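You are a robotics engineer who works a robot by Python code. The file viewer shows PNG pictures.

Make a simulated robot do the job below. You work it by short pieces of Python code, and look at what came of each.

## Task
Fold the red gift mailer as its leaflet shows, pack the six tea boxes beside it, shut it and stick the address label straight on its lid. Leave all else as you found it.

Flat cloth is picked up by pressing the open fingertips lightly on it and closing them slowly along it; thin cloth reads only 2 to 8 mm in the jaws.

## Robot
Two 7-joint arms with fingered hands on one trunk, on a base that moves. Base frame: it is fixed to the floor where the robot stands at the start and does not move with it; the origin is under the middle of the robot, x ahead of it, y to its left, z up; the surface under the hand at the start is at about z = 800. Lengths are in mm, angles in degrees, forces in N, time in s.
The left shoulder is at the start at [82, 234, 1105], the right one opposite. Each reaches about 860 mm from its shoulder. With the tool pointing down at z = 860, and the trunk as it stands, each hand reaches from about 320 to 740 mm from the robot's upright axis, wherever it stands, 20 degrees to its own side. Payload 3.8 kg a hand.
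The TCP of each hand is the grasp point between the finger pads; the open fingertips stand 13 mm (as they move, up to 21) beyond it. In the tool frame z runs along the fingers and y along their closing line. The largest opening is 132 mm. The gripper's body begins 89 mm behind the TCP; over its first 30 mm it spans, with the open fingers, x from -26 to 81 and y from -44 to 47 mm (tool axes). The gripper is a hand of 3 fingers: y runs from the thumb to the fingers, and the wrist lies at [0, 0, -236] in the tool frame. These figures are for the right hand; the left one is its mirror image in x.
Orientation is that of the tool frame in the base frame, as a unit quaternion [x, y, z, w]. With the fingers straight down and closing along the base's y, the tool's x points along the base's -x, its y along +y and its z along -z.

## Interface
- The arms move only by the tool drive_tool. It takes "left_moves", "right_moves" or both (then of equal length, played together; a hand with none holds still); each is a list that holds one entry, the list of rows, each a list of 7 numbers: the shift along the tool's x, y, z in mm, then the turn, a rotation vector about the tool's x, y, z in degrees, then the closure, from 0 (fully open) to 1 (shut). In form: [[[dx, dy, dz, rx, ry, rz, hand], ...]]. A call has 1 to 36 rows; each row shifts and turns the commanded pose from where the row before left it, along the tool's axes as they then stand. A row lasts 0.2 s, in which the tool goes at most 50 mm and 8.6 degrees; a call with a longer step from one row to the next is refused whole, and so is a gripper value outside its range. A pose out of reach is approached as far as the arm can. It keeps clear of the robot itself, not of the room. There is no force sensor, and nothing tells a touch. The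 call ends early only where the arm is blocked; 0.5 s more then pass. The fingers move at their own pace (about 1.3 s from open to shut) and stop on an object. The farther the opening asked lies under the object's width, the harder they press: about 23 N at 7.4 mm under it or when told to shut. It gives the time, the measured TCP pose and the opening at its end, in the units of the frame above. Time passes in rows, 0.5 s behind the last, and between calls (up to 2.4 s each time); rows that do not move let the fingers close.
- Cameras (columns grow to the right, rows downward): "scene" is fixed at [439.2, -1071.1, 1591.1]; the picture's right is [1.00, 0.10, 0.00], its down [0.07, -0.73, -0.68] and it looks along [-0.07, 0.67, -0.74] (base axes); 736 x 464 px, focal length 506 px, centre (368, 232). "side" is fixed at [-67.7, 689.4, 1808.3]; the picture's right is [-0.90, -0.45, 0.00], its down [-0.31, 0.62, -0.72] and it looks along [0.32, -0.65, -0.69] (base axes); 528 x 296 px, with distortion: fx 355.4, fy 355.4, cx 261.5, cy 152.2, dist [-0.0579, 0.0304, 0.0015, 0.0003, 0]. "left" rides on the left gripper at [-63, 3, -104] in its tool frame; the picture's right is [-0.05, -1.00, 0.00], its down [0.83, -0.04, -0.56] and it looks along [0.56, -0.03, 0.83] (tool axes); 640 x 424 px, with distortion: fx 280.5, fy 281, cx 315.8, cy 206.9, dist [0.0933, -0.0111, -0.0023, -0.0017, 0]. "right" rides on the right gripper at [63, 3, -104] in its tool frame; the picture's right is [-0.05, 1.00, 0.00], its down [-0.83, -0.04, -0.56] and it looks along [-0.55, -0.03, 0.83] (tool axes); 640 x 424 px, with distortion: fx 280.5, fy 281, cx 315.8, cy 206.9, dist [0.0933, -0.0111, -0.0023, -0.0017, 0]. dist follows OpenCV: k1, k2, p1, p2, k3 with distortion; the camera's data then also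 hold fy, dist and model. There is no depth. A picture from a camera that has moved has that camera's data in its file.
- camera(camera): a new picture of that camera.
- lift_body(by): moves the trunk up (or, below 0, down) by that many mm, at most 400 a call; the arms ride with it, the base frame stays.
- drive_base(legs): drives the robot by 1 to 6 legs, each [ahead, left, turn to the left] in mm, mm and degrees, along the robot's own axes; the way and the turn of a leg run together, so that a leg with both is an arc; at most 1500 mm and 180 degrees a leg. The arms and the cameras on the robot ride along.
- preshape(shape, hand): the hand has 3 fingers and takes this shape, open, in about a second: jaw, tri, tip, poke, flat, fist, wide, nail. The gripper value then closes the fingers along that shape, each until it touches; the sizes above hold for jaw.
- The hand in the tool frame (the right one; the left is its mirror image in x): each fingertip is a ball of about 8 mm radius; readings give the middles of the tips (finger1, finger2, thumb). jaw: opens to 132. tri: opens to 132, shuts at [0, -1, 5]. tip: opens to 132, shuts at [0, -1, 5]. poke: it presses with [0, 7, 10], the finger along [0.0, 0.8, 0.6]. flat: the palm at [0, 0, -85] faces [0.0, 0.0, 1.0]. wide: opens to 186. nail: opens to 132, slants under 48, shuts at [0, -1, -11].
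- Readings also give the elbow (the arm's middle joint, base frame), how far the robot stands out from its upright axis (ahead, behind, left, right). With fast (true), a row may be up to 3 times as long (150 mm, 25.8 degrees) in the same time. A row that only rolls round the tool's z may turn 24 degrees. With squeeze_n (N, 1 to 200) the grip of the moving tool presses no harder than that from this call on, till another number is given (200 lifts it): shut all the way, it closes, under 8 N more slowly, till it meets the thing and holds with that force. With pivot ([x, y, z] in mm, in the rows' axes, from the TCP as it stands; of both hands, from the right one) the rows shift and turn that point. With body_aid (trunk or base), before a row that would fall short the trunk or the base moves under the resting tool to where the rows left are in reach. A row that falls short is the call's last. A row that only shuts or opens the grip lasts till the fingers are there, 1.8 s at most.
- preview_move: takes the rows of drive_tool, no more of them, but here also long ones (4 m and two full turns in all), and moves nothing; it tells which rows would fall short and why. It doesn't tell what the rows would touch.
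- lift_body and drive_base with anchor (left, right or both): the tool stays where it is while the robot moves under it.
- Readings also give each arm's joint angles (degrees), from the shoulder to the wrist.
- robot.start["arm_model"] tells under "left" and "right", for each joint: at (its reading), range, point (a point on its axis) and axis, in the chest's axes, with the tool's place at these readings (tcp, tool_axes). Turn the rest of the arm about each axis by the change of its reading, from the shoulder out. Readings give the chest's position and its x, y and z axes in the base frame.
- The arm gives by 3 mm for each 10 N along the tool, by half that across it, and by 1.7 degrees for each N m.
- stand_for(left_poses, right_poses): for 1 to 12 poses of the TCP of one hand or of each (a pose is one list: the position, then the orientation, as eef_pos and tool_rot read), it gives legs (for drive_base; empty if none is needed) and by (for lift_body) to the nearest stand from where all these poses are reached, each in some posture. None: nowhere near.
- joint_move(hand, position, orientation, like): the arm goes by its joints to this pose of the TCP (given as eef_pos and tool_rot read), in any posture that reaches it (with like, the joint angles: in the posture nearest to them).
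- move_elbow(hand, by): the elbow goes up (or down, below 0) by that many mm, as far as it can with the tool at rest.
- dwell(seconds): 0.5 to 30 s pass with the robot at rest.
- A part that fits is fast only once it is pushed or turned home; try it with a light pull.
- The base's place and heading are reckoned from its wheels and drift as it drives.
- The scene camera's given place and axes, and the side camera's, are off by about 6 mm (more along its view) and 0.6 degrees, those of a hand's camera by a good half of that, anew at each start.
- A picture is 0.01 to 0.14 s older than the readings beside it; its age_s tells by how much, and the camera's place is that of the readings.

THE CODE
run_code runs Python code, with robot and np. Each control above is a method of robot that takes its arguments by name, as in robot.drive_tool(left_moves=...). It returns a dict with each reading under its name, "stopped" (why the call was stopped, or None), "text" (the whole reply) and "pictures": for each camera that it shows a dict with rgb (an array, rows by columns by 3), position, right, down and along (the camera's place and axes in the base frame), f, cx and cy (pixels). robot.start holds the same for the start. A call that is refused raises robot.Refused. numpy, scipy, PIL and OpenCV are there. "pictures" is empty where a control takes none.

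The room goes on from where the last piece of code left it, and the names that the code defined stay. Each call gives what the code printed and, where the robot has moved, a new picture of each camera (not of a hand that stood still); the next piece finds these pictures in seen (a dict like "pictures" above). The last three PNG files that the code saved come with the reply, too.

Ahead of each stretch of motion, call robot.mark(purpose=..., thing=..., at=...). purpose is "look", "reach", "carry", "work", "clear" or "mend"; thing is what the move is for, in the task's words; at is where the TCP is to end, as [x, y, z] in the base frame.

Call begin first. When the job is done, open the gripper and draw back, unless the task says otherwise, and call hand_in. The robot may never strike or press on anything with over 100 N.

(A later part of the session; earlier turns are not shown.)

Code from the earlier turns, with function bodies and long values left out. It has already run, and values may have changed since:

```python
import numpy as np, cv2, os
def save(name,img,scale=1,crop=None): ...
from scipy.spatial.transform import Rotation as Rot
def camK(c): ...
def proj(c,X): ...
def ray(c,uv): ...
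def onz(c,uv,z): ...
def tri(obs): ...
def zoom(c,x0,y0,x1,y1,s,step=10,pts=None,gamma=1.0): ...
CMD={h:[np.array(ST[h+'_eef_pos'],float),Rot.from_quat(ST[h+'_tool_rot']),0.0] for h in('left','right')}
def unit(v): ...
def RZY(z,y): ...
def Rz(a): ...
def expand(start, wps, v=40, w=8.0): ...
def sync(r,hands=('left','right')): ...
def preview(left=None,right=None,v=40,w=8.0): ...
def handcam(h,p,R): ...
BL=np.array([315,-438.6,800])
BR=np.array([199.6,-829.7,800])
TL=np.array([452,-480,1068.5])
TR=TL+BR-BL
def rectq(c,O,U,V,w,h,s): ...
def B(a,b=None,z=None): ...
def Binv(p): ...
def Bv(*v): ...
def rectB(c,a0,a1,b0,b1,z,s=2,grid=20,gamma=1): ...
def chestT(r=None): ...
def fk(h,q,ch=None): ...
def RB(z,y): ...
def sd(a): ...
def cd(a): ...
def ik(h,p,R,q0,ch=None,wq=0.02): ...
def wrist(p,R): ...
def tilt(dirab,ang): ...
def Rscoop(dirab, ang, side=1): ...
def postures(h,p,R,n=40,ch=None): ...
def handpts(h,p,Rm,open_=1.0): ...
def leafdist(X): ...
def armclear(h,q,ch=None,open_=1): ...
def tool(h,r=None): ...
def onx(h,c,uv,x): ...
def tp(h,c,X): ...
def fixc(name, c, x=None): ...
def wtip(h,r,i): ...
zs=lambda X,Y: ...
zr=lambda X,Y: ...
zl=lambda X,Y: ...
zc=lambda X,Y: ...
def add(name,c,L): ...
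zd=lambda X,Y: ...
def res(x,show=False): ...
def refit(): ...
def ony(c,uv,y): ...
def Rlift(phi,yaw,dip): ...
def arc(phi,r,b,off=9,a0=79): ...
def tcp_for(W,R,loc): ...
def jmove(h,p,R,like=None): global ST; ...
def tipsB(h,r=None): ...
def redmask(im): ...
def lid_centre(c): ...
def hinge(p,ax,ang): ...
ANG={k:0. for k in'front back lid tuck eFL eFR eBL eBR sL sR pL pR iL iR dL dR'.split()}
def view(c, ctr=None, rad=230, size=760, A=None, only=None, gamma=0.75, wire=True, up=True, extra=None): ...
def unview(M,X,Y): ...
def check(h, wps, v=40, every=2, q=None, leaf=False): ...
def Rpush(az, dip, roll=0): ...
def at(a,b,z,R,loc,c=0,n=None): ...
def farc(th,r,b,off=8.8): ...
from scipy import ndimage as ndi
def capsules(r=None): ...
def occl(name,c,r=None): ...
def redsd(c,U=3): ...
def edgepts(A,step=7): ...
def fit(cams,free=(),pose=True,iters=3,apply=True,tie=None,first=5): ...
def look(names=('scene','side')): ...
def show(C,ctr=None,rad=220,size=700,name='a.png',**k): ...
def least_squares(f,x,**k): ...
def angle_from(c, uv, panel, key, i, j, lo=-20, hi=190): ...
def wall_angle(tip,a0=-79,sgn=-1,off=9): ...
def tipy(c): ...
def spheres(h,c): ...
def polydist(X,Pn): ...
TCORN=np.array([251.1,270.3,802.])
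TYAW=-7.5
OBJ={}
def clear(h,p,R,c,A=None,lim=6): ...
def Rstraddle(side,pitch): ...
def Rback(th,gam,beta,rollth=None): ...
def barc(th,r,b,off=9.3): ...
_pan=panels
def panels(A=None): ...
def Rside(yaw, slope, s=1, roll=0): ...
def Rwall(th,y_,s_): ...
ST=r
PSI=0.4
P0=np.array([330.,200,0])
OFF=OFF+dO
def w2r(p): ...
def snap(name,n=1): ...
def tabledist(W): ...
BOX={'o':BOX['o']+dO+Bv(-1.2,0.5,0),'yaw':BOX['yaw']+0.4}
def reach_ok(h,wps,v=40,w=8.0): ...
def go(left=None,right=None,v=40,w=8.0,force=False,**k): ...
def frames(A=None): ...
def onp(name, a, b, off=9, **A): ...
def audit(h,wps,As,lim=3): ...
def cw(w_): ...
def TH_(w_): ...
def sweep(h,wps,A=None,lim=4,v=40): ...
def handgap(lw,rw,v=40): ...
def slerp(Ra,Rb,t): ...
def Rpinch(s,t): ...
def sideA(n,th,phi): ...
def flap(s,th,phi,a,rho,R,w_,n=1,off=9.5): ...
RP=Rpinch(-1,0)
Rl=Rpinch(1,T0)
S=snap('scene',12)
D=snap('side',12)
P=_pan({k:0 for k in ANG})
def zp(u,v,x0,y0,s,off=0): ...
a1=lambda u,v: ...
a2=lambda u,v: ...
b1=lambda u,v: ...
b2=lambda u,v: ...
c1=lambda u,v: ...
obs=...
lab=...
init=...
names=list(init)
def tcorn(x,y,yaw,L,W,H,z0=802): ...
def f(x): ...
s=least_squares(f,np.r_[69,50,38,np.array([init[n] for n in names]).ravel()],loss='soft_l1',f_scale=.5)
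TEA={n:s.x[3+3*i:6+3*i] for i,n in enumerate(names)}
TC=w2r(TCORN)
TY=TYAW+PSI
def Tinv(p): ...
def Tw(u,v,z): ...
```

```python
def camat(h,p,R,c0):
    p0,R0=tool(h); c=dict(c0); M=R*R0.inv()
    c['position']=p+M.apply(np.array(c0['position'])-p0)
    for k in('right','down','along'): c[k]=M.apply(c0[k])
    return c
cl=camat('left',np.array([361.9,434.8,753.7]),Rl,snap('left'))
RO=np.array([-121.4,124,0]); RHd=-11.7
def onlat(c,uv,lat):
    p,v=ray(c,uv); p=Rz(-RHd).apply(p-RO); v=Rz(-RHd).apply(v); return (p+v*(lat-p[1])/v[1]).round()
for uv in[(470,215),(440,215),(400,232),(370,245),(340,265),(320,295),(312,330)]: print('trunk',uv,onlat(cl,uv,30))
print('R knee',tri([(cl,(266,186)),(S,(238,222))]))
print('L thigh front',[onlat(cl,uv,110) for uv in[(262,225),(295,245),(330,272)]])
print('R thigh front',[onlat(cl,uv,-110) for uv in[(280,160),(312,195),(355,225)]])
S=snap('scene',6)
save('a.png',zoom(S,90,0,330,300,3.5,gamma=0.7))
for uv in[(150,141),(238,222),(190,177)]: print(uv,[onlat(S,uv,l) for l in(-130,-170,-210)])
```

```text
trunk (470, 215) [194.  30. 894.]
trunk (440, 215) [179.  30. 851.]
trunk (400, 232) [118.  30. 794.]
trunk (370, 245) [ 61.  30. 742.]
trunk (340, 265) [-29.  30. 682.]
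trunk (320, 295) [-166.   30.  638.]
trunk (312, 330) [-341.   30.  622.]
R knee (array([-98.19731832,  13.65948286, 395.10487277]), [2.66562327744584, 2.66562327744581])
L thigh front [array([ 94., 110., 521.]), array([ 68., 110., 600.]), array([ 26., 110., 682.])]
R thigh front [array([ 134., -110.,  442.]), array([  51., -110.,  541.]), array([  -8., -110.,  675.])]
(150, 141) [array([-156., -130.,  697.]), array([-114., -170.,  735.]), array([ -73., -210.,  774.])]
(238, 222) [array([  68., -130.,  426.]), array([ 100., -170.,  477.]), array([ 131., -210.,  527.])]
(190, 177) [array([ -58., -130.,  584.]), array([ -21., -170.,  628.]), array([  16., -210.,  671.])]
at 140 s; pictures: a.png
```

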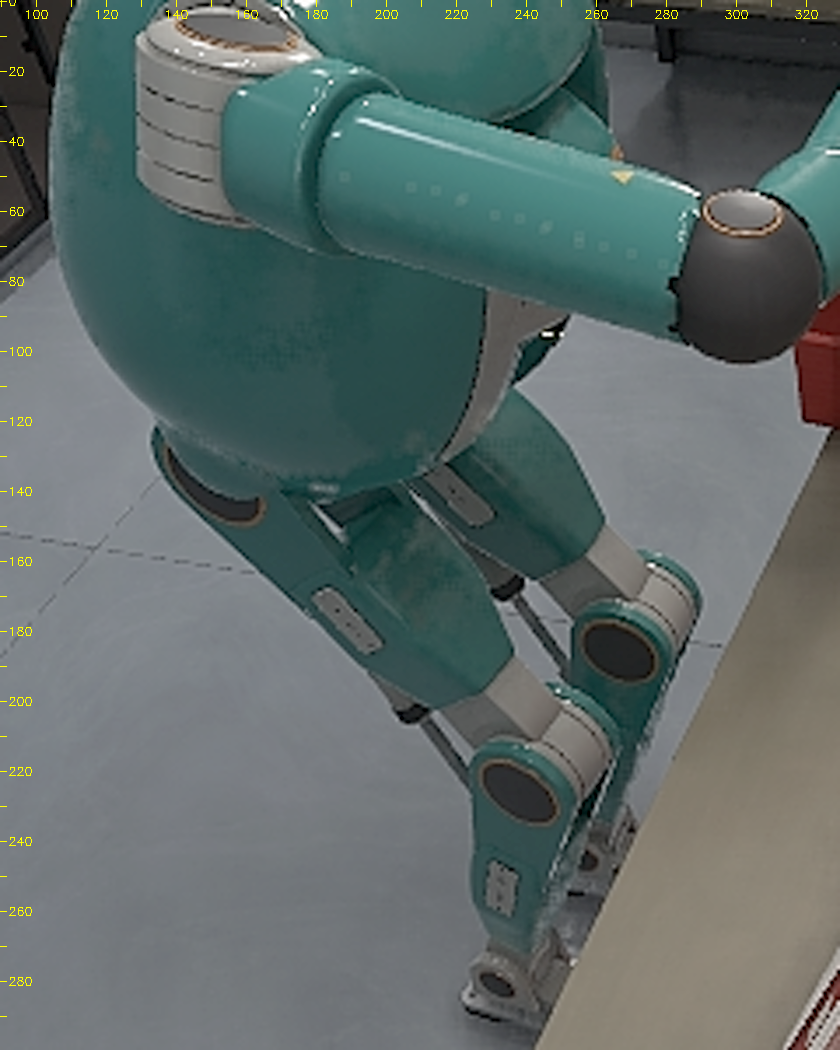

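```python
TL_,TW_,THt=69.3,49.3,34.8
def setobj():
    OBJ.clear()
    for n,t in TEA.items(): OBJ[n]=(np.r_[t[:2],802+THt/2+(2 if len(t)>3 else 0)],t[2],np.array([TL_,TW_,THt])/2)
    OBJ['disp']=(Tw(492,-734,37.5),TY+3,np.array([56,58,37.5]))
setobj()
def RY(yaw,tl=0,tdir=0):
    # tool down, closing line at this table yaw; the wrist leans back from table direction tdir by tl
    R=RZY([0,0,-1],[cd(yaw+TY),sd(yaw+TY),0])
    return Rot.from_rotvec(np.radians(-tl)*np.array([-sd(tdir+TY),cd(tdir+TY),0]))*R
ANG.update(front=88,back=88,lid=-7)
BOX0=dict(BOX); BOXT=dict(o=Tw(165,-280,0),yaw=TY)
def boxat(t): return dict(o=BOX0['o']+(BOXT['o']-BOX0['o'])*t,yaw=BOX0['yaw']+(BOXT['yaw']-BOX0['yaw'])*t)
ts=[0,0,0,0,0,.04,.14,.28,.44,.6,.75,.87,.96,1]
Lw=[]
for i,t in enumerate(ts):
    BOX.update(boxat(t)); Lw.append((B(-15,[125.5,125,124.5,124.5][min(i,3)],[27,24.5,24.5,25.5,26][min(i,4)]),Rpinch(1,0),1,1))
BOX.update(BOX0)
ry=TEA['rose'][2]-TY-90
Rr=RY(ry); pre=np.r_[TEA['rose'][:2],802+95]
Rw=[(B(-8,-34,14),RP,None,1),(B(-12,-38,55),RP,None,1),(B(-20,-50,98),RP,None,1),(Tw(55,-300,118),slerp(RP,Rr,.2),cw(66),3),(Tw(85,-470,118),slerp(RP,Rr,.6),cw(68),4),(Tw(150,-590,108),slerp(RP,Rr,.9),cw(70),3),(pre,Rr,cw(70),2)]
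pr=expand(CMD['right'],Rw)
for i,(p,R,c) in enumerate(pr):
    BOX.update(boxat(ts[min(i,len(ts)-1)])); print(i,clear('right',p,R,c,lim=15))
BOX.update(BOX0)
check('right',Rw,leaf=True); check('left',Lw,every=4); print(handgap(Lw,Rw))
```

```text
0 {'base': 'f1tip -1', 'lid': 'cam 13', 'table': 'f1tip 1'}
1 {}
2 {}
3 {}
4 {}
5 {}
6 {}
7 {}
8 {}
9 {}
10 {}
11 {}
12 {}
13 {}
14 {}
0 [104  28 -73 101 -98  91   5] err 0.0 elb [ 224 -196 1054] wr [ 292   95 1052] {'upper': 268, 'fore': 275, 'palm': 497, 'hand': 449}
2 [110  33 -67 106 -89  97   8] err 0.0 elb [ 224 -210 1100] wr [ 277   82 1136] {'upper': 275, 'fore': 282, 'palm': 502, 'hand': 446}
4 [107  46 -63 114 -86  98  -5] err 0.0 elb [ 195 -281 1106] wr [ 272    4 1150] {'upper': 246, 'fore': 253, 'palm': 430, 'hand': 372}
6 [102  60 -60 118 -84  98 -25] err 0.0 elb [ 147 -346 1111] wr [ 273  -78 1156] {'upper': 252, 'fore': 259, 'palm': 354, 'hand': 296}
8 [ 97  73 -57 118 -83  97 -51] err 0.0 elb [  90 -394 1117] wr [ 277 -165 1156] {'upper': 289, 'fore': 275, 'palm': 274, 'hand': 213}
10 [ 93  81 -56 109 -84  95 -81] err 0.0 elb [  49 -417 1123] wr [ 296 -250 1153] {'upper': 321, 'fore': 234, 'palm': 190, 'hand': 126}
12 [  91   82  -57   93  -86   95 -110] err 0.0 elb [  43 -420 1121] wr [ 329 -335 1146] {'upper': 324, 'fore': 151, 'palm': 102, 'hand': 44}
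14 [  92   78  -58   80  -88   94 -126] err 0.0 elb [  61 -411 1112] wr [ 357 -377 1133] {'upper': 306, 'fore': 99, 'palm': 50, 'hand': 44}
0 [ 93  78 -71 127 -92  82 -20] err 0.0 elb [ 256  541 1109] wr [ 320  252 1065] 
4 [ 93  77 -71 127 -93  82 -19] err 0.0 elb [ 257  540 1108] wr [ 320  251 1064] 
8 [ 98  64 -72 116 -93  85 -14] err 0.0 elb [ 297  477 1092] wr [ 348  183 1064] 
12 [102  49 -73 100 -93  87 -13] err 0.0 elb [ 323  396 1082] wr [ 380  103 1064] 
13 [103  48 -73  99 -93  87 -13] err 0.0 elb [ 324  389 1082] wr [ 382   97 1064] 
[ 58.  62.  72. 111. 150. 183. 212. 236. 258. 276. 289. 307. 330. 341.
 359.]
at 140 s; pictures: none, as the robot has not moved
```

```python
robot.mark(purpose='carry',thing='red gift mailer',at=[float(v) for v in Lw[-1][0]])
r=go(left=Lw,right=Rw)
BOX.update(BOXT)
C=look(('left','right','side','scene'))
fit({k:C[k] for k in('left','side','scene')},['front','back','lid','dL','dR'])
print(Tinv(BOX['o']).round(1),BOX['yaw']-TY)
show({k:C[k] for k in('left','side','scene')},[0,0,80],rad=220,size=640)
```

```text
left pos [384.4  97.2 828.3] err [1.9 0.7 0.3] rot err [-0.4 -0.1  0.1] w 12.0 J [101.1, 47.7, -72.6, 98.3, -94.2, 87.1, -13.0] elb [319.5, 389.3, 1081.0]
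right pos [ 358.2 -375.8  897.2] err [0.7 1.  0.2] rot err [-0.4 -0.  -0.3] w 69.0 J [89.3, 76.6, -55.2, 79.3, -90.1, 95.0, -126.0] elb [65.4, -410.6, 1102.5]
t 143.8 stopped None
pose [381.3 -27.1  -7.2] shift [-0.8  1.8 -0.1] {'front': (np.float64(83.5), np.float64(1.1)), 'back': (np.float64(86.8), np.float64(0.6)), 'lid': (np.float64(-5.4), np.float64(0.8)), 'dL': (np.float64(-13.8), np.float64(0.7)), 'dR': (np.float64(-1.0), np.float64(1.4))} n {'left': 46, 'side': 248, 'scene': 315} med 1.75
[ 164.  -278.3    0. ] -0.14867680298729447
at 144 s; pictures: scene, right, left, side, a.png
```

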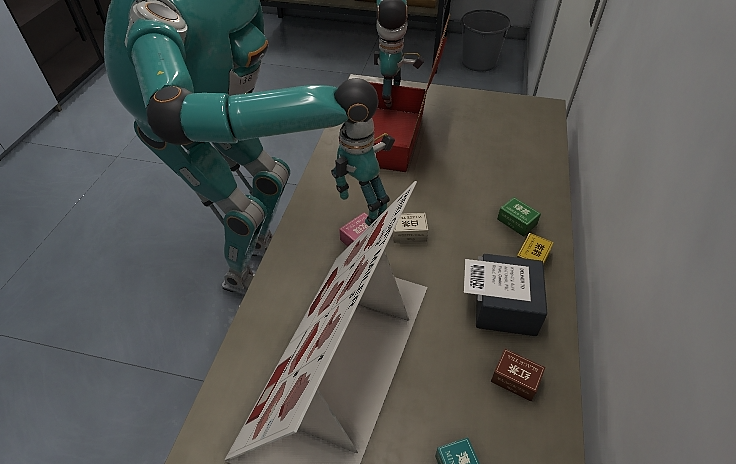

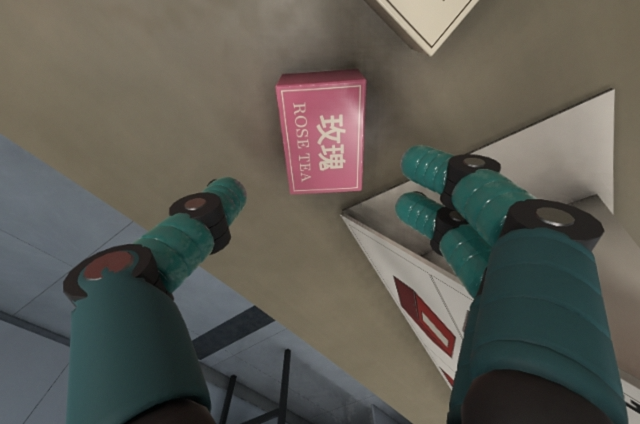

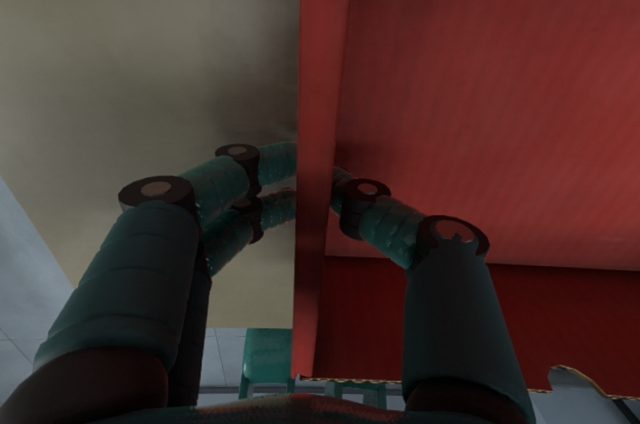

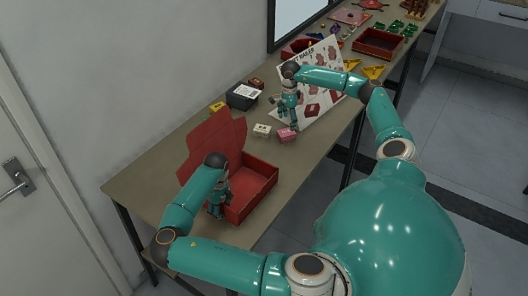

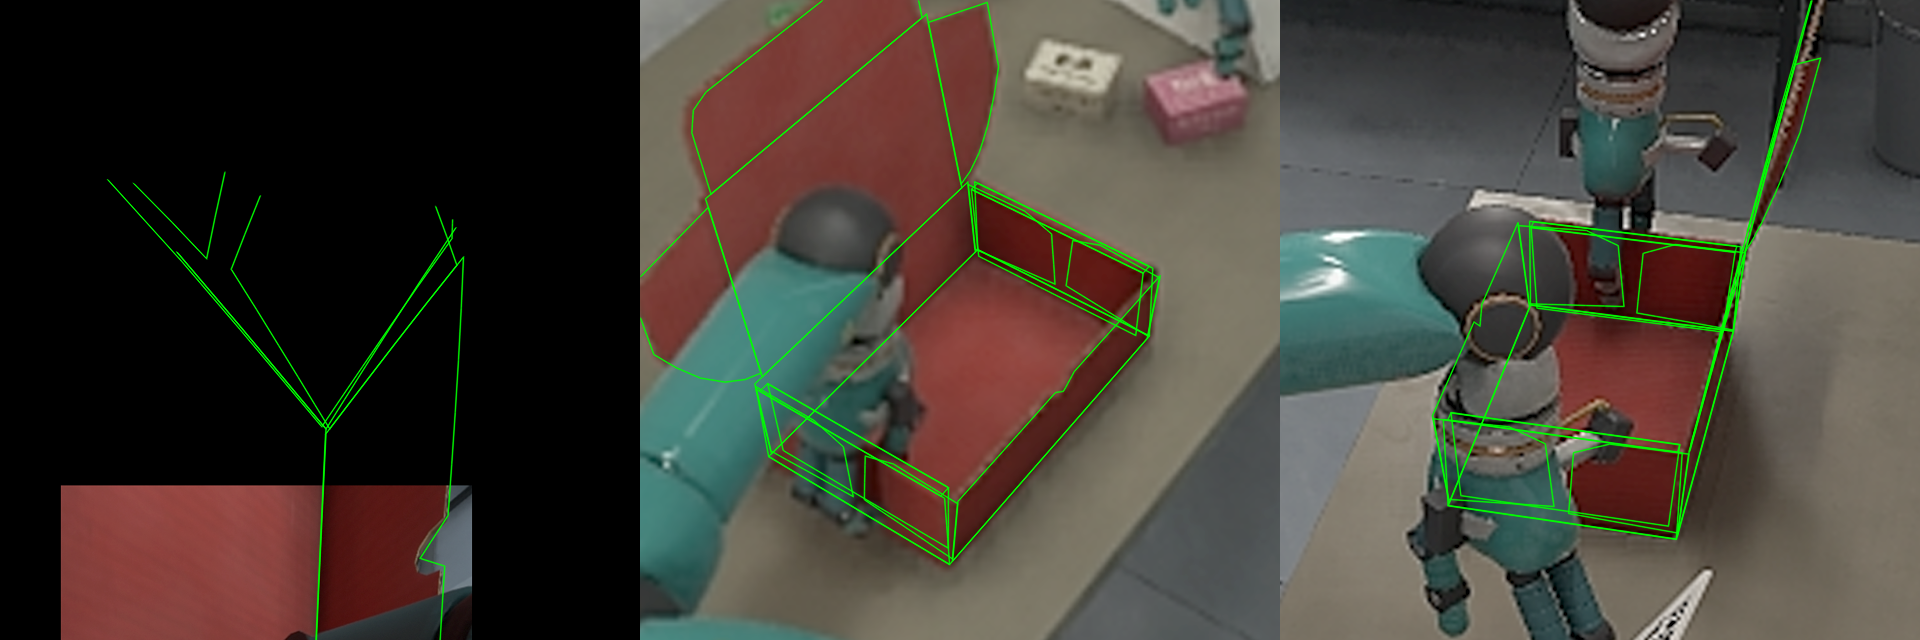

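```python
def handmask(n,c):
    im=c['rgb'].astype(float); m=np.zeros(im.shape[:2],np.uint8)
    if n not in('left','right'): return m>0
    p,R=tool(n); w_=ST[n+'_width']; Sx,N=spheres(n,cw(w_)); K,d,Rc,pc=camK(c)
    for s_,nm in zip(Sx,N):
        if nm[:2] in('f1','f2','th'):
            X=R.apply(s_[:3])+p; z=(X-pc)@Rc[2]
            if z<15: continue
            for e in np.vstack([np.eye(3),-np.eye(3)])*s_[3]*.45:
                u=proj(c,X+e)
                if u[0]>-5e3: cv2.circle(m,(int(u[0]),int(u[1])),int(c['f']*s_[3]*.7/z*np.linalg.norm(X-pc)/z)+2,1,-1)
    return m>0
def edgefit(cams,fn,x0,rads=(10,5,2.5),prior=None,npts=14,minstr=4,verbose=True):
    # fn(x,cam) -> list of (P,Q) world segments seen by that camera
    x=np.array(x0,float); x0=x.copy(); prior=np.full(len(x),0.01) if prior is None else np.array(prior,float)
    IM={n:cv2.GaussianBlur(np.sqrt(c['rgb'].astype(np.float32))*16,(0,0),0.7) for n,c in cams.items()}; MK={n:handmask(n,c) for n,c in cams.items()}
    tt=np.linspace(.08,.92,npts)
    for rad in rads:
        M=[]
        for n,c in cams.items():
            r_=rad if n in('left','right') else max(1.5,rad/3); ks=np.arange(-r_,r_+.01,.25); H,W=IM[n].shape[:2]
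            for j,(P,Q) in enumerate(fn(x,c)):
                X=P+(Q-P)*tt[:,None]; u=proj(c,X); u2=proj(c,X+unit(Q-P)*.5); 
                ok=(u[:,0]>4)&(u[:,0]<W-5)&(u[:,1]>4)&(u[:,1]<H-5)
                ok[ok]&=~MK[n][u[ok,1].astype(int),u[ok,0].astype(int)]
                if ok.sum()<3: continue
                d=(u2-u)[ok]; d/=np.linalg.norm(d,axis=1)[:,None]; nr=np.c_[-d[:,1],d[:,0]]; u=u[ok]
                for ui,ni,di,t in zip(u,nr,d,tt[ok]):
                    pts=ui+ks[:,None,None]*ni+np.array([-1.5,0,1.5])[None,:,None]*di
                    sm=lambda o:cv2.remap(IM[n],(pts[...,0]+o*ni[0]).astype(np.float32),(pts[...,1]+o*ni[1]).astype(np.float32),cv2.INTER_LINEAR).mean(1)
                    g=np.linalg.norm(sm(1.)-sm(-1.),axis=1); gw=g*np.exp(-.5*(ks/(1.5*r_))**2); k=gw.argmax()
                    if g[k]>minstr and 0<k<len(ks)-1: M.append((n,j,t,ui+ks[k]*ni,ni))
        vis={n:[tuple(np.round(P,3))+tuple(np.round(Q,3)) for P,Q in fn(x,c)] for n,c in cams.items()}
        xs=x.copy()
        def f(y):
            o=[]
            for n,c in cams.items():
                mm=[m for m in M if m[0]==n]
                if not mm: continue
                sg=fn(y,c,xs); X=np.array([sg[m[1]][0]+(sg[m[1]][1]-sg[m[1]][0])*m[2] for m in mm]); u=proj(c,X)
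                o.append(((u-np.array([m[3] for m in mm]))*np.array([m[4] for m in mm])).sum(1))
            return np.concatenate(o+[(y-x0)*prior])
        s=least_squares(f,x,loss='cauchy',f_scale=max(.5,rad/5)); x=s.x
    if verbose: print('fit',x.round(1),'d',(x-x0).round(1),'n',len(M),'med',np.median(np.abs(s.fun)).round(2))
    return x
def boxsegs(P,c,P_=None,only_top=False):
    # P: corners by tcorn; the edges of faces turned to the camera
    P_=P if P_ is None else P_; ctr=P_.mean(0); E=set()
    for F in[(4,5,7,6)]+([] if only_top else [(0,1,5,4),(2,3,7,6),(0,2,6,4),(1,3,7,5)]):
        m=P_[list(F)].mean(0)
        if unit(m-ctr)@unit(c['position']-m)>0.15:
            for i in range(4): E.add(tuple(sorted((F[i],F[(i+1)%4]))))
    return [(P[i],P[j]) for i,j in sorted(E)]
def teafn(z0=802,free=False,only_top=False):
    def fn(x,c,xs=None):
        g=lambda x:tcorn(*x[:3],*(x[3:6] if free else(TL_,TW_,THt)),z0+(x[6] if len(x)>6 else 0))
        return boxsegs(g(x),c,None if xs is None else g(xs),only_top)
    return fn
def drawsegs(c,segs,rad=None,size=700,gamma=.8,ctr=None):
    U=np.array([proj(c,np.linspace(P,Q,8)) for P,Q in segs]); V=U.reshape(-1,2); V=V[V[:,0]>-5e3]; H,W=c['rgb'].shape[:2]; V=np.clip(V,0,[W,H])
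    m=(V.min(0)+V.max(0))/2 if ctr is None else np.array(ctr); rp=rad or (np.ptp(V,axis=0).max()/2+20); s=size/(2*rp)
    M=np.array([[s,0,size/2-s*m[0]],[0,s,size/2-s*m[1]]]); im=cv2.warpAffine(np.ascontiguousarray(c['rgb']),M,(size,size),flags=cv2.INTER_CUBIC)
    im=np.ascontiguousarray((255*(im/255.)**gamma).astype(np.uint8))
    for u in U:
        u=u[u[:,0]>-5e3]
        if len(u)>1: cv2.polylines(im,[((u@M[:,:2].T+M[:,2])*8).astype(np.int32)],False,(0,255,0),1,cv2.LINE_AA,3)
    return im
cr=snap('right',3)
x=edgefit({'right':cr},teafn(),TEA['rose'])
x2=edgefit({'right':cr},teafn(free=True),np.r_[x,TL_,TW_,THt],rads=(3,2))
x3=edgefit({'right':cr,'side':C['side']},teafn(free=True),np.r_[x,TL_,TW_,THt],rads=(3,2))
save('a.png',np.hstack([drawsegs(cr,teafn()(x,cr)),drawsegs(cr,teafn(free=True)(x2,cr))]))
print(Tinv(onz(cr,(341,212),803)),Tinv(onz(cr,(615,89),803)))
```

```text
fit [ 362.6 -375.9   49. ] d [5.1 0.9 0.4] n 96 med 0.27
fit [ 363.  -375.5   49.    68.3   48.6   35.8] d [ 0.4  0.5 -0.1 -1.  -0.7  1. ] n 96 med 0.23
fit [ 362.7 -375.8   48.9   68.8   48.9   34.8] d [ 0.1  0.2 -0.1 -0.5 -0.4 -0. ] n 211 med 0.26
[ 157.13917257 -696.70485521    1.        ] [ 346.29399281 -723.20763681    1.        ]
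at 144 s; pictures: a.png
```

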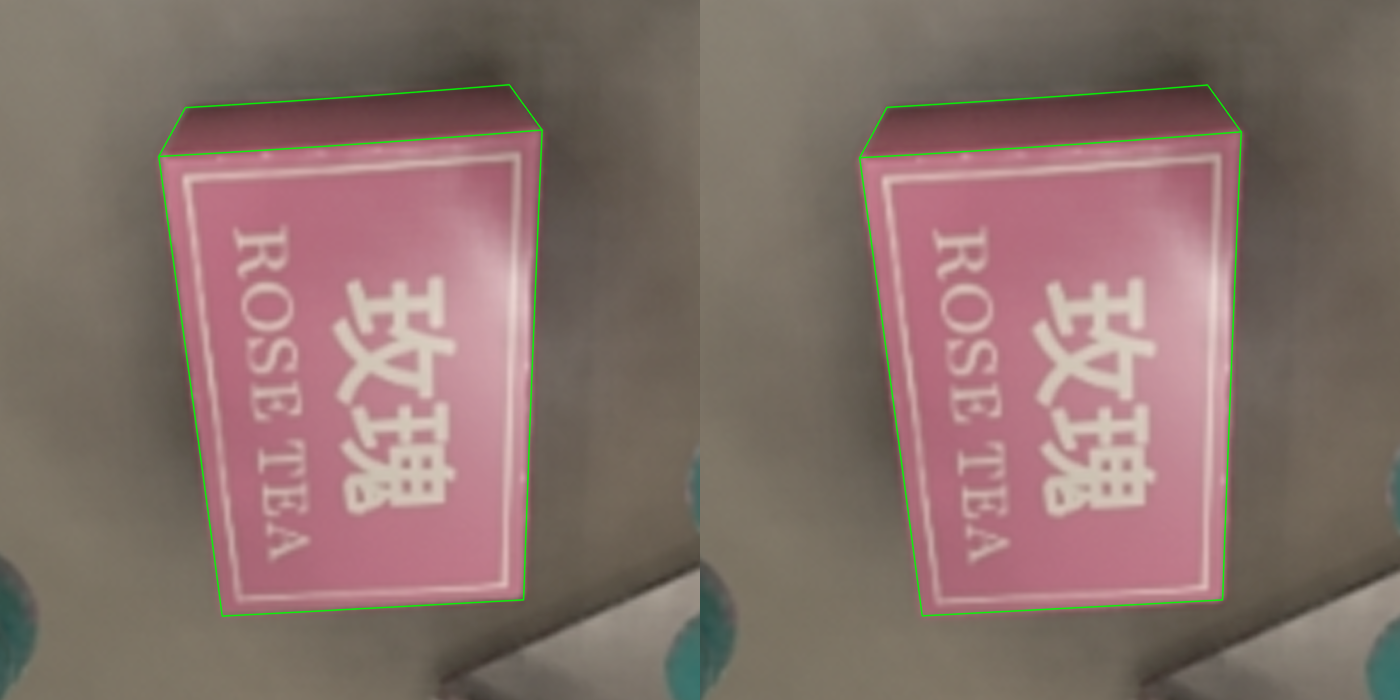

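```python
TL_,TW_,THt=68.9,49.0,35.0
TEA['rose']=x; setobj()
Rr=RY(x[2]-TY-90); g=np.r_[x[:2],802+25]
RL=Rpinch(1,0)
robot.mark(purpose='reach',thing='rose tea box',at=[float(v) for v in g])
r=go(right=[(g+[0,0,30],Rr,cw(68),2),(g,Rr,cw(64),2),(g,Rr,cw(38),2)],
     left=[(B(-15,121,27),RL,cw(30),2),(B(-15,119,40),RL,cw(52),2),(B(-15,120,75),RL,cw(52),1),(B(-15,124,105),RL,cw(52),1)],squeeze_n=12)
cr=snap('right',2); cl=snap('left',2)
x=edgefit({'right':cr},teafn(),TEA['rose'])
print('in hand',tool('right')[1].inv().apply(np.r_[x[:2],802+17.5]-tool('right')[0]).round(1))
save('a.png',np.hstack([cl['rgb'],cr['rgb']]))
```

```text
left pos [382.8  99.2 907.1] err [0.8 1.4 0.1] rot err [-0.4 -0.1 -0.1] w 52.1 J [109.4, 50.8, -69.4, 99.4, -86.0, 93.3, -12.9] elb [323.9, 392.2, 1122.1]
right pos [ 365.2 -375.8  827.3] err [2.6 0.1 0.3] rot err [-0.3  0.  -0.1] w 46.2 J [85.8, 74.5, -59.6, 78.2, -91.5, 86.8, -126.8] elb [64.9, -406.6, 1083.4]
t 145.5 stopped None
fit [ 365.5 -379.2   48.7] d [ 2.9 -3.3 -0.4] n 76 med 0.39
in hand [-2.3  2.5  7.8]
at 145 s; pictures: scene, right, left, side, a.png
```

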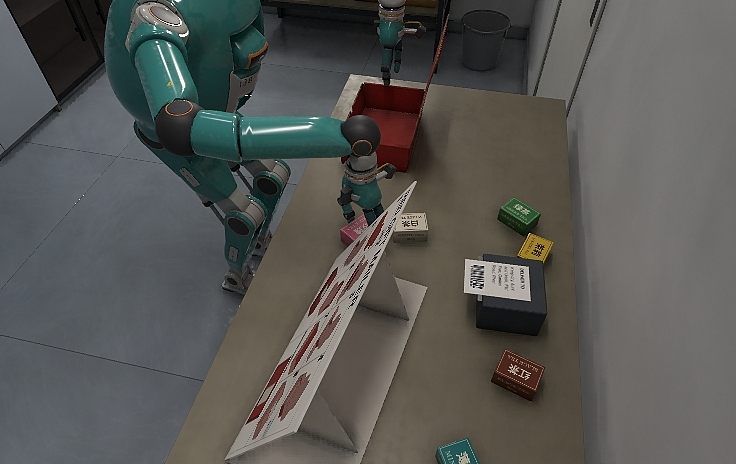

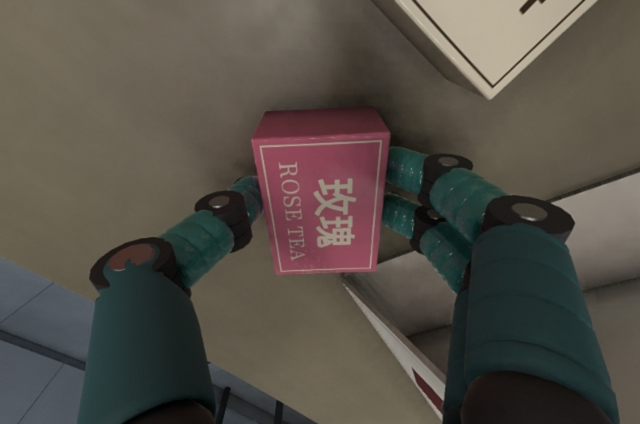

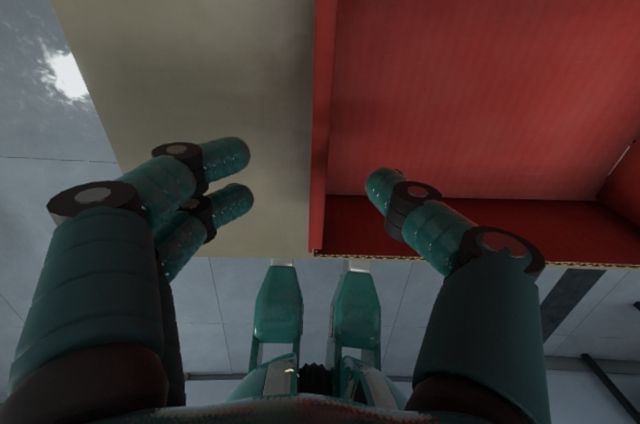

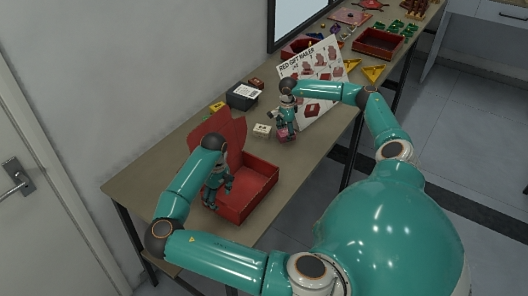

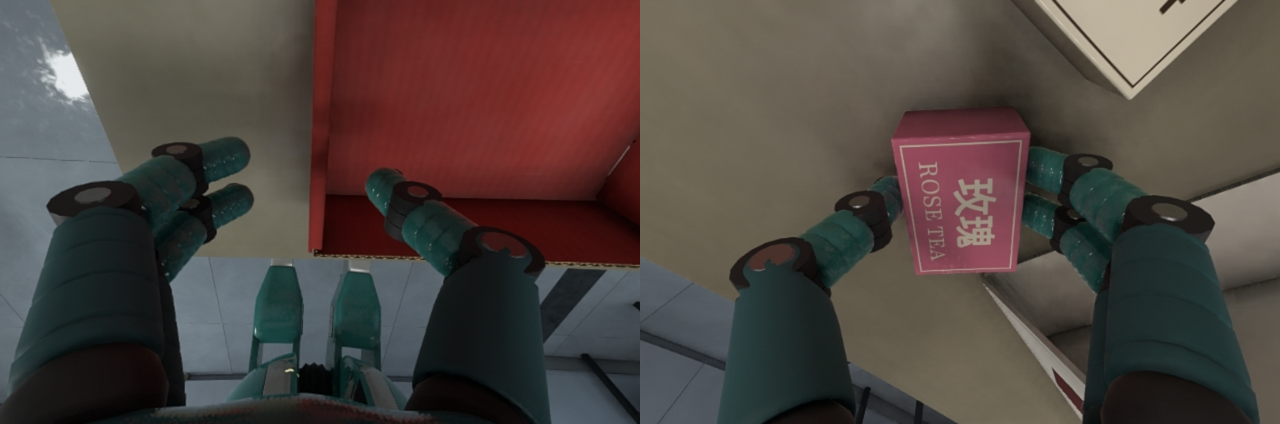

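```python
HELD={}
def hold(h,x,z=802):
    p,R=tool(h); HELD[h]=(R.inv().apply(np.r_[x[:2],z]-p),R.inv()*Rz(x[2]))
def place_pose(h,a,b,z,ang,Rnom):
    # TCP pose that sets the held box's foot at (a,b,z), its long side at ang to the a axis
    o,Rr_=HELD[h]; v=(Rnom*Rr_).apply([1,0,0]); d=(BOX['yaw']+ang-np.degrees(np.arctan2(v[1],v[0]))+90)%180-90
    R=Rz(d)*Rnom; return B(a,b,z)-R.apply(o),R
hold('right',x)
pp,Rp_=place_pose('right',-17.3,26,92,0,Rpinch(-1,0))
p0=CMD['right'][0]
Rw=[(p0+[0,0,25],Rr,None,1),(p0+Bv(-8,20,70),slerp(Rr,Rp_,.1),None,2),(B(-22,-240,122),slerp(Rr,Rp_,.4),None,3),(B(-25,-80,122),slerp(Rr,Rp_,.85),None,4),(pp,Rp_,None,3)]
Lw=[(B(-30,190,125),Rpinch(1,12),cw(60),3),(B(-45,235,125),Rpinch(1,28),cw(85),3)]
OBJ.pop('rose'); sweep('right',Rw,lim=12); sweep('left',Lw,lim=12); print(handgap(Lw,Rw))
robot.mark(purpose='carry',thing='rose tea box',at=[float(v) for v in pp-[0,0,90]])
r=go(right=Rw,left=Lw)
cr=snap('right',3); cl=snap('left',3)
save('a.png',np.hstack([view(cl,[0,0,30],200,800),view(cr,[0,0,30],200,800)]))
```

```text
[376. 393. 411. 401. 390. 375. 332. 291. 250. 209. 173. 138. 104.]
left pos [366.7 212.  926.5] err [ 0.4  0.3 -0.5] rot err [-0.2  0.1 -0.1] w 81.7 J [85.7, 85.1, -52.6, 115.6, -68.1, 69.0, -36.4] elb [227.1, 578.9, 1118.7]
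right pos [369.7   4.5 918.1] err [-0.2  1.5 -1.2] rot err [0.  0.  0.2] w 46.2 J [107.8, 39.0, -62.5, 90.5, -90.9, 100.3, -20.0] elb [211.1, -244.3, 1101.0]
t 149.2 stopped None
at 149 s; pictures: scene, right, left, side, a.png
```

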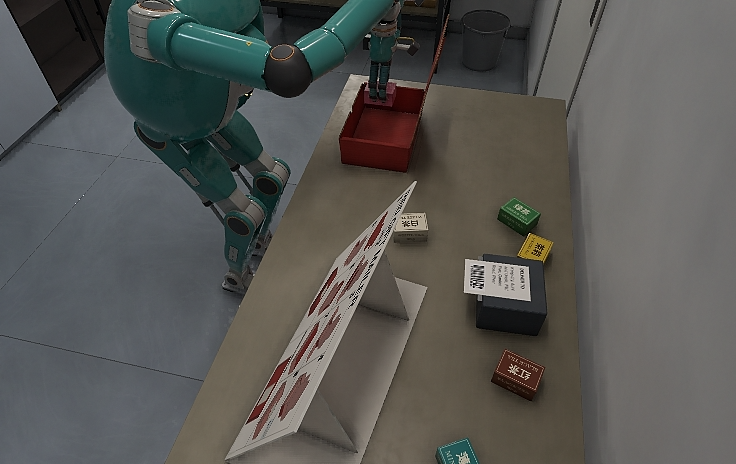

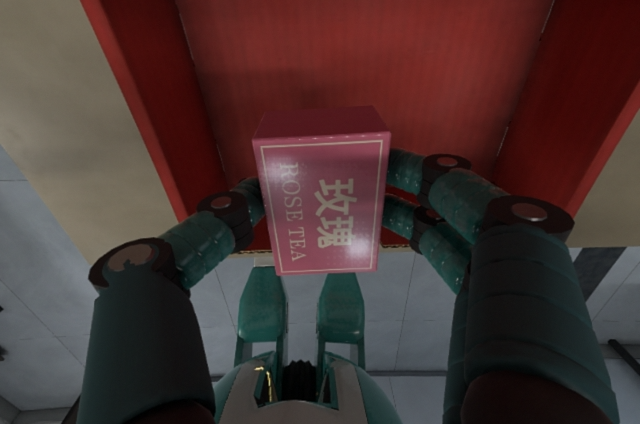

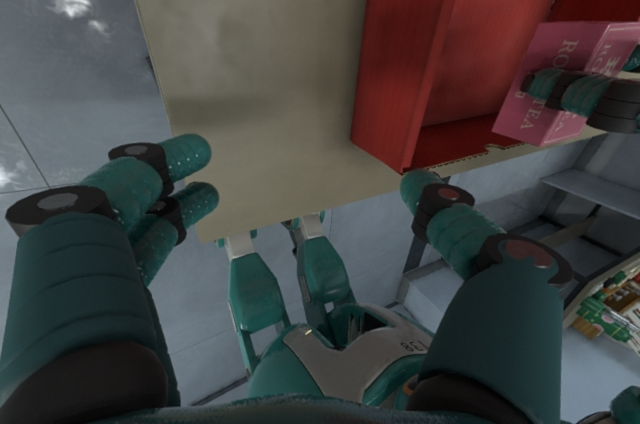

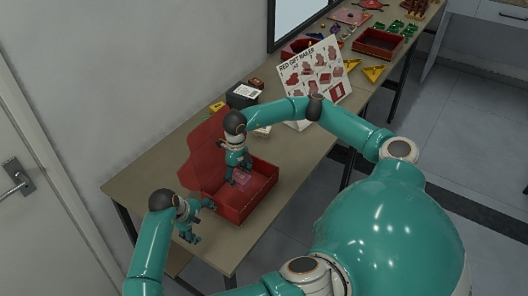

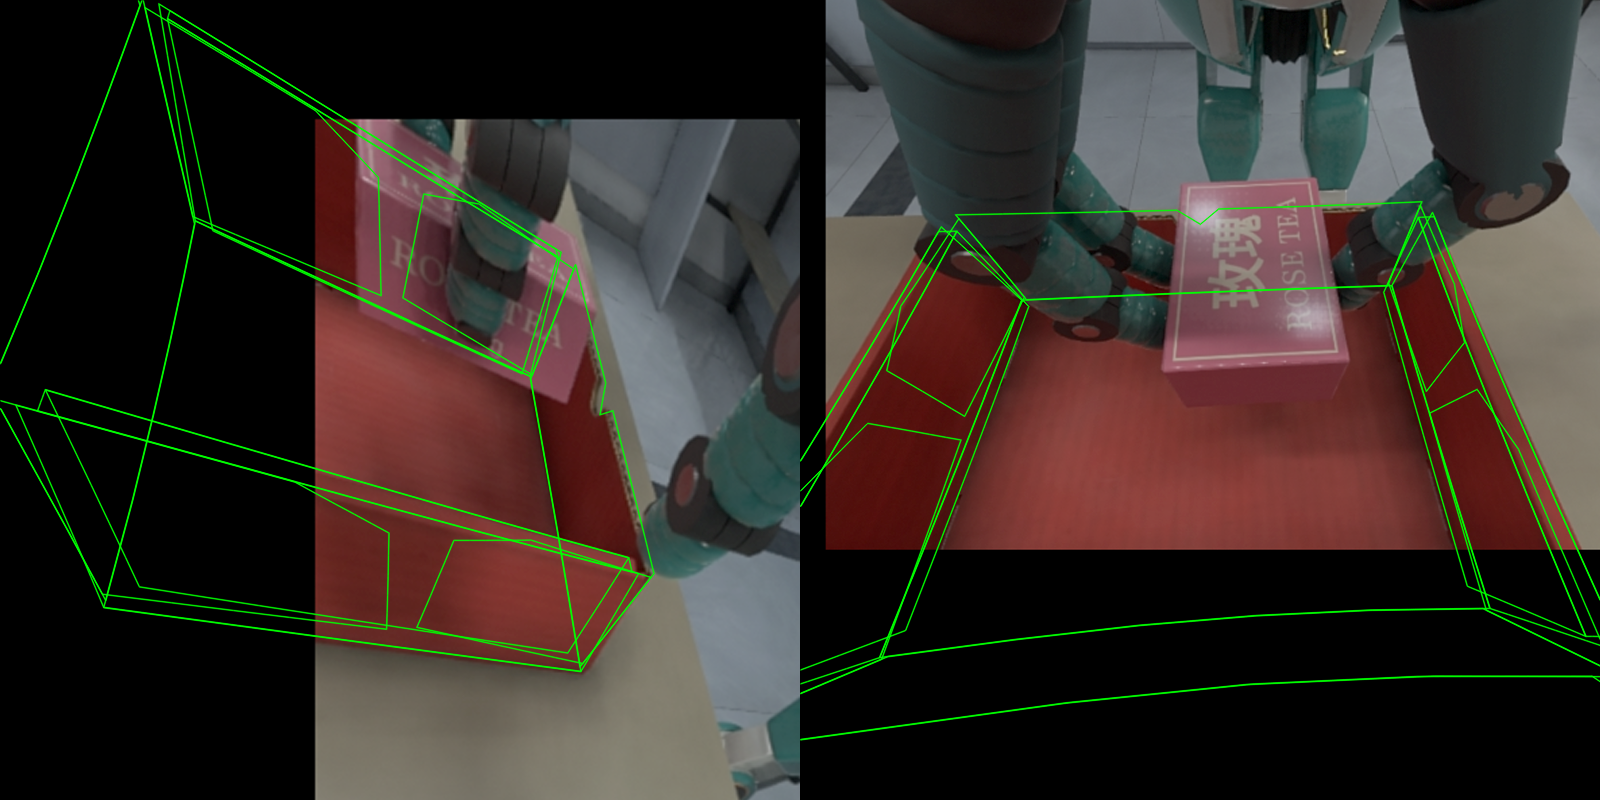

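```python
def prof(c,a0,a1,b0,b1,z,axis='b',k=4,step=.25):
    A,Bb=np.meshgrid(np.arange(a0,a1,step if axis=='a' else 1),np.arange(b0,b1,step if axis=='b' else 1),indexing='ij')
    W=B(np.stack([A,Bb,np.full(A.shape,float(z))],-1).reshape(-1,3)).reshape(A.shape+(3,)); uv=proj(c,W).astype(np.float32)
    im=cv2.remap(np.sqrt(c['rgb'].astype(np.float32))*16,uv[...,0],uv[...,1],cv2.INTER_CUBIC).mean(0 if axis=='b' else 1)
    t=(Bb[0] if axis=='b' else A[:,0]); g=np.linalg.norm(ndi.gaussian_filter1d(im,2,axis=0,order=1),axis=1)/step
    pk=[i for i in range(1,len(g)-1) if g[i]>=g[i-1] and g[i]>g[i+1]]; pk=sorted(sorted(pk,key=lambda i:-g[i])[:k])
    return [(float(t[i].round(1)),float(g[i].round(1))) for i in pk]
for a0,a1 in[(-12,8),(50,58)]:
    print('floor',a0,prof(cr,a0,a1,105,125,2,k=2),prof(cr,a0,a1,-125,-105,2,k=2))
for a0,a1 in[(-30,-10),(0,15),(30,45)]:
    print('top',a0,prof(cr,a0,a1,105,135,74,k=3),prof(cr,a0,a1,-135,-105,74,k=3))
print('front floor',prof(cl,-90,-65,-20,0,2,'a',2),prof(cl,-90,-65,-50,-30,2,'a',2),prof(cr,-90,-65,-25,-15,2,'a',2))
print('outer foot',prof(cl,-60,-30,115,135,0,k=2),prof(cl,-10,20,115,135,0,k=2),'top',prof(cl,-60,-30,105,135,74,k=3))
save('a.png',np.hstack([rectB(cr,-100,90,-140,140,2,3,20,.7),rectB(cr,-100,90,-140,140,74,3,20,.7)]))
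```

```text
floor -12 [(110.0, 5.300000190734863), (113.5, 11.899999618530273)] [(-115.8, 12.899999618530273), (-113.5, 5.400000095367432)]
floor 50 [(112.2, 5.5), (113.8, 35.79999923706055)] []
top -30 [(111.8, 2.5), (115.5, 41.099998474121094), (123.0, 53.5)] [(-134.0, 21.0), (-125.5, 41.70000076293945), (-118.2, 32.400001525878906)]
top 0 [(109.0, 2.299999952316284), (115.5, 30.799999237060547), (123.0, 55.599998474121094)] [(-126.5, 29.799999237060547), (-123.8, 25.600000381469727), (-118.0, 44.099998474121094)]
top 30 [(112.0, 2.5), (115.8, 30.100000381469727), (123.2, 56.79999923706055)] [(-112.0, 0.0), (-109.0, 15.100000381469727), (-107.0, 14.899999618530273)]
front floor [(-80.0, 6.300000190734863), (-77.8, 30.399999618530273)] [(-79.8, 6.900000095367432), (-77.5, 32.5)] [(-89.2, 1.899999976158142), (-71.5, 1.7000000476837158)]
outer foot [(124.0, 18.600000381469727), (127.8, 4.400000095367432)] [(124.5, 18.600000381469727), (127.8, 4.699999809265137)] top [(112.8, 3.200000047683716), (115.2, 35.099998474121094), (125.8, 6.900000095367432)]
at 149 s; pictures: a.png
```

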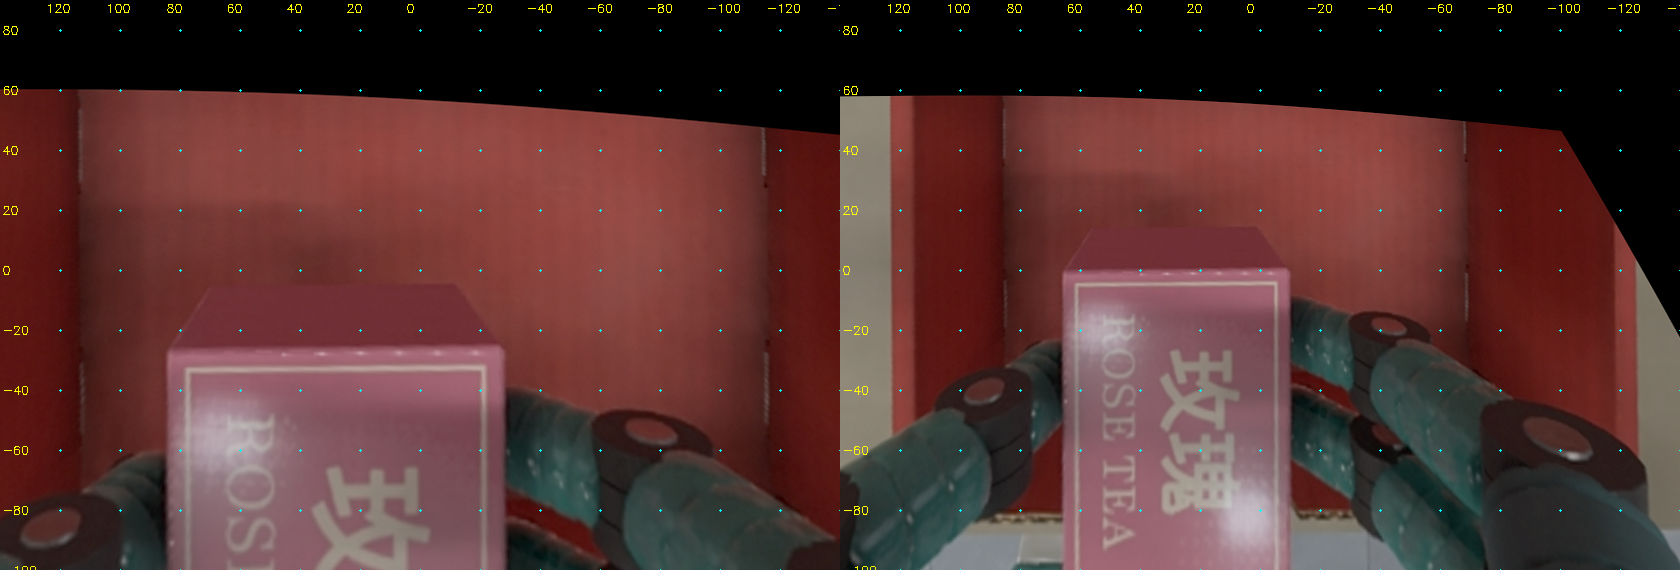

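```python
BOX['o']=B(0.2,-1.1,0)
err=tool('right')[0]-CMD['right'][0]
pp,Rp_=place_pose('right',-17.3,26,2,0,Rpinch(-1,0)); pp=pp-err*[1,1,0]
robot.mark(purpose='carry',thing='rose tea box',at=[float(v) for v in pp])
r=go(right=[(pp+[0,0,50],Rp_,None,1),(pp+[0,0,14],Rp_,None,1),(pp+[0,0,3],Rp_,None,1),(pp,Rp_,None,1)])
cr=snap('right',3)
x=edgefit({'right':cr},teafn(804),np.r_[B(-17.3,26,0)[:2],BOX['yaw']])
print(Binv(np.r_[x[:2],804]).round(1),x[2]-BOX['yaw'])
print('front floor',prof(cr,-90,-65,-30,-15,2,'a',2),prof(cr,-90,-65,65,80,2,'a',2),'sides',prof(cr,-15,5,105,125,2,k=2),prof(cr,-50,-20,-125,-105,2,k=2))
```

```text
right pos [368.8   1.1 829.3] err [-1.4  0.7 -0. ] rot err [-0.1  0.1  0.2] w 46.2 J [100.1, 37.7, -67.2, 90.8, -98.1, 92.9, -21.0] elb [207.2, -247.3, 1054.4]
t 150.4 stopped None
fit [369.6  -0.5  -7. ] d [ 2.1 -0.2  0.2] n 78 med 0.43
[-15.2  26.    2. ] 0.2107765877903658
front floor [(-78.5, 7.699999809265137), (-75.2, 45.29999923706055)] [(-78.5, 12.699999809265137), (-76.5, 67.5999984741211)] sides [(106.8, 5.300000190734863), (113.5, 14.699999809265137)] [(-114.2, 52.29999923706055), (-112.8, 35.79999923706055)]
at 150 s; pictures: scene, right, side
```

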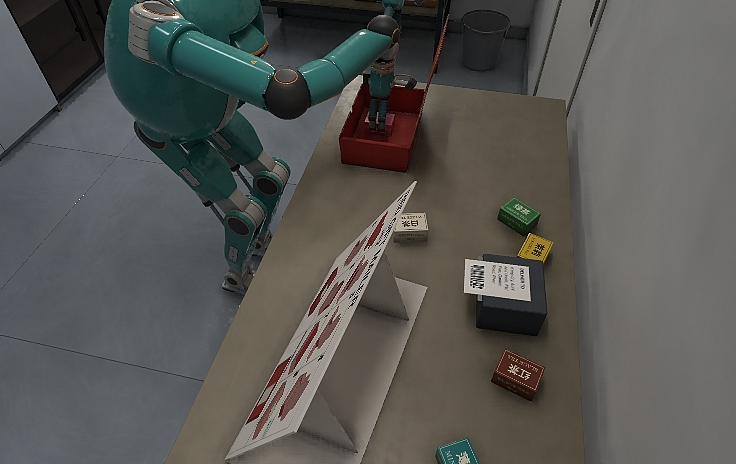

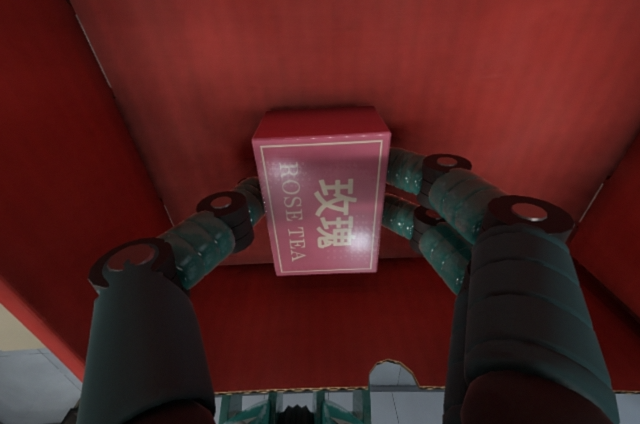

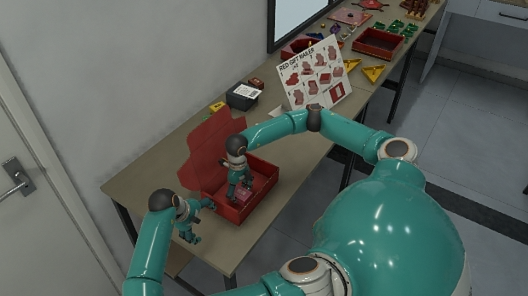

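```python
def rob(r=None):
    r=r or ST; x,y,h=r['robot x, y, heading']; return np.array([x,y,0.]),h
def Rw_(p): o,h=rob(); return o+Rz(h).apply(np.array(p,float))
pp=pp+Bv(-3.5,0,0)
TEA['rose']=np.r_[(np.r_[x[:2],0]+Bv(-3.5,0,0))[:2],x[2],1]; setobj()
parkR=Rw_([330,-400,925]); RparkR=Rz(rob()[1]-35-TY)*RY(-90)
Rw=[(pp,Rp_,None,1),(pp,Rp_,cw(60),2),(pp+[0,0,35],Rp_,cw(62),1),(pp+Bv(-5,-5,82),Rp_,cw(62),1),(pp+Bv(-60,-90,100),slerp(Rp_,RparkR,.3),cw(62),3),(parkR,RparkR,cw(62),6)]
parkL=Rw_([160,500,915]); RparkL=Rz(rob()[1]-TY)*RY(95)
Lw=[(None,None,None,3),(Rw_([330,360,920]),slerp(CMD['left'][1],RparkL,.6),None,5),(parkL,RparkL,None,6)]
sweep('right',Rw,lim=3); check('right',Rw,every=4); check('left',Lw,every=3)
print(Tinv(parkR),Tinv(parkL))
```

```text
right 0 {'rose': 'f1tip -7'}
right 1 {'rose': 'f1tip -1'}
0 [100  38 -67  92 -98  93 -20] err 0.0 elb [ 206 -251 1055] wr [ 367    1 1066] 
4 [106  41 -63  94 -91 100 -19] err 0.0 elb [ 208 -255 1098] wr [ 361   -3 1148] 
8 [ 99  66 -57 119 -83  99  -2] err 0.0 elb [ 120 -371 1115] wr [ 271 -117 1165] 
12 [ 92 105 -60 133 -75  85 -10] err 0.0 elb [ -71 -436 1183] wr [ 171 -262 1163] 
14 [ 90 123 -67 133 -72  77 -22] err 0.0 elb [-161 -417 1218] wr [ 121 -335 1161] 
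0 [ 86  85 -53 116 -68  69 -36] err 0.0 elb [ 224  576 1121] wr [ 380  322 1136] 
3 [ 84  93 -52 120 -67  69 -38] err 0.0 elb [ 194  598 1140] wr [ 360  349 1140] 
6 [ 81 116 -58 130 -62  68 -51] err 0.0 elb [  88  632 1208] wr [ 300  429 1150] 
9 [ 82 138 -70 137 -62  65 -68] err 0.0 elb [ -20  621 1255] wr [ 232  497 1153] 
12 [103 147 -90 136 -73  81 -76] err 23.9 elb [ -86  628 1212] wr [ 196  551 1148] 
13 [ 97 147 -90 133 -74  81 -80] err 41.5 elb [ -83  623 1226] wr [ 198  569 1141] 
[ -56.61827754 -615.6755381   123.        ] [-153.89165498  295.05926965  113.        ]
at 150 s; pictures: none, as the robot has not moved
```

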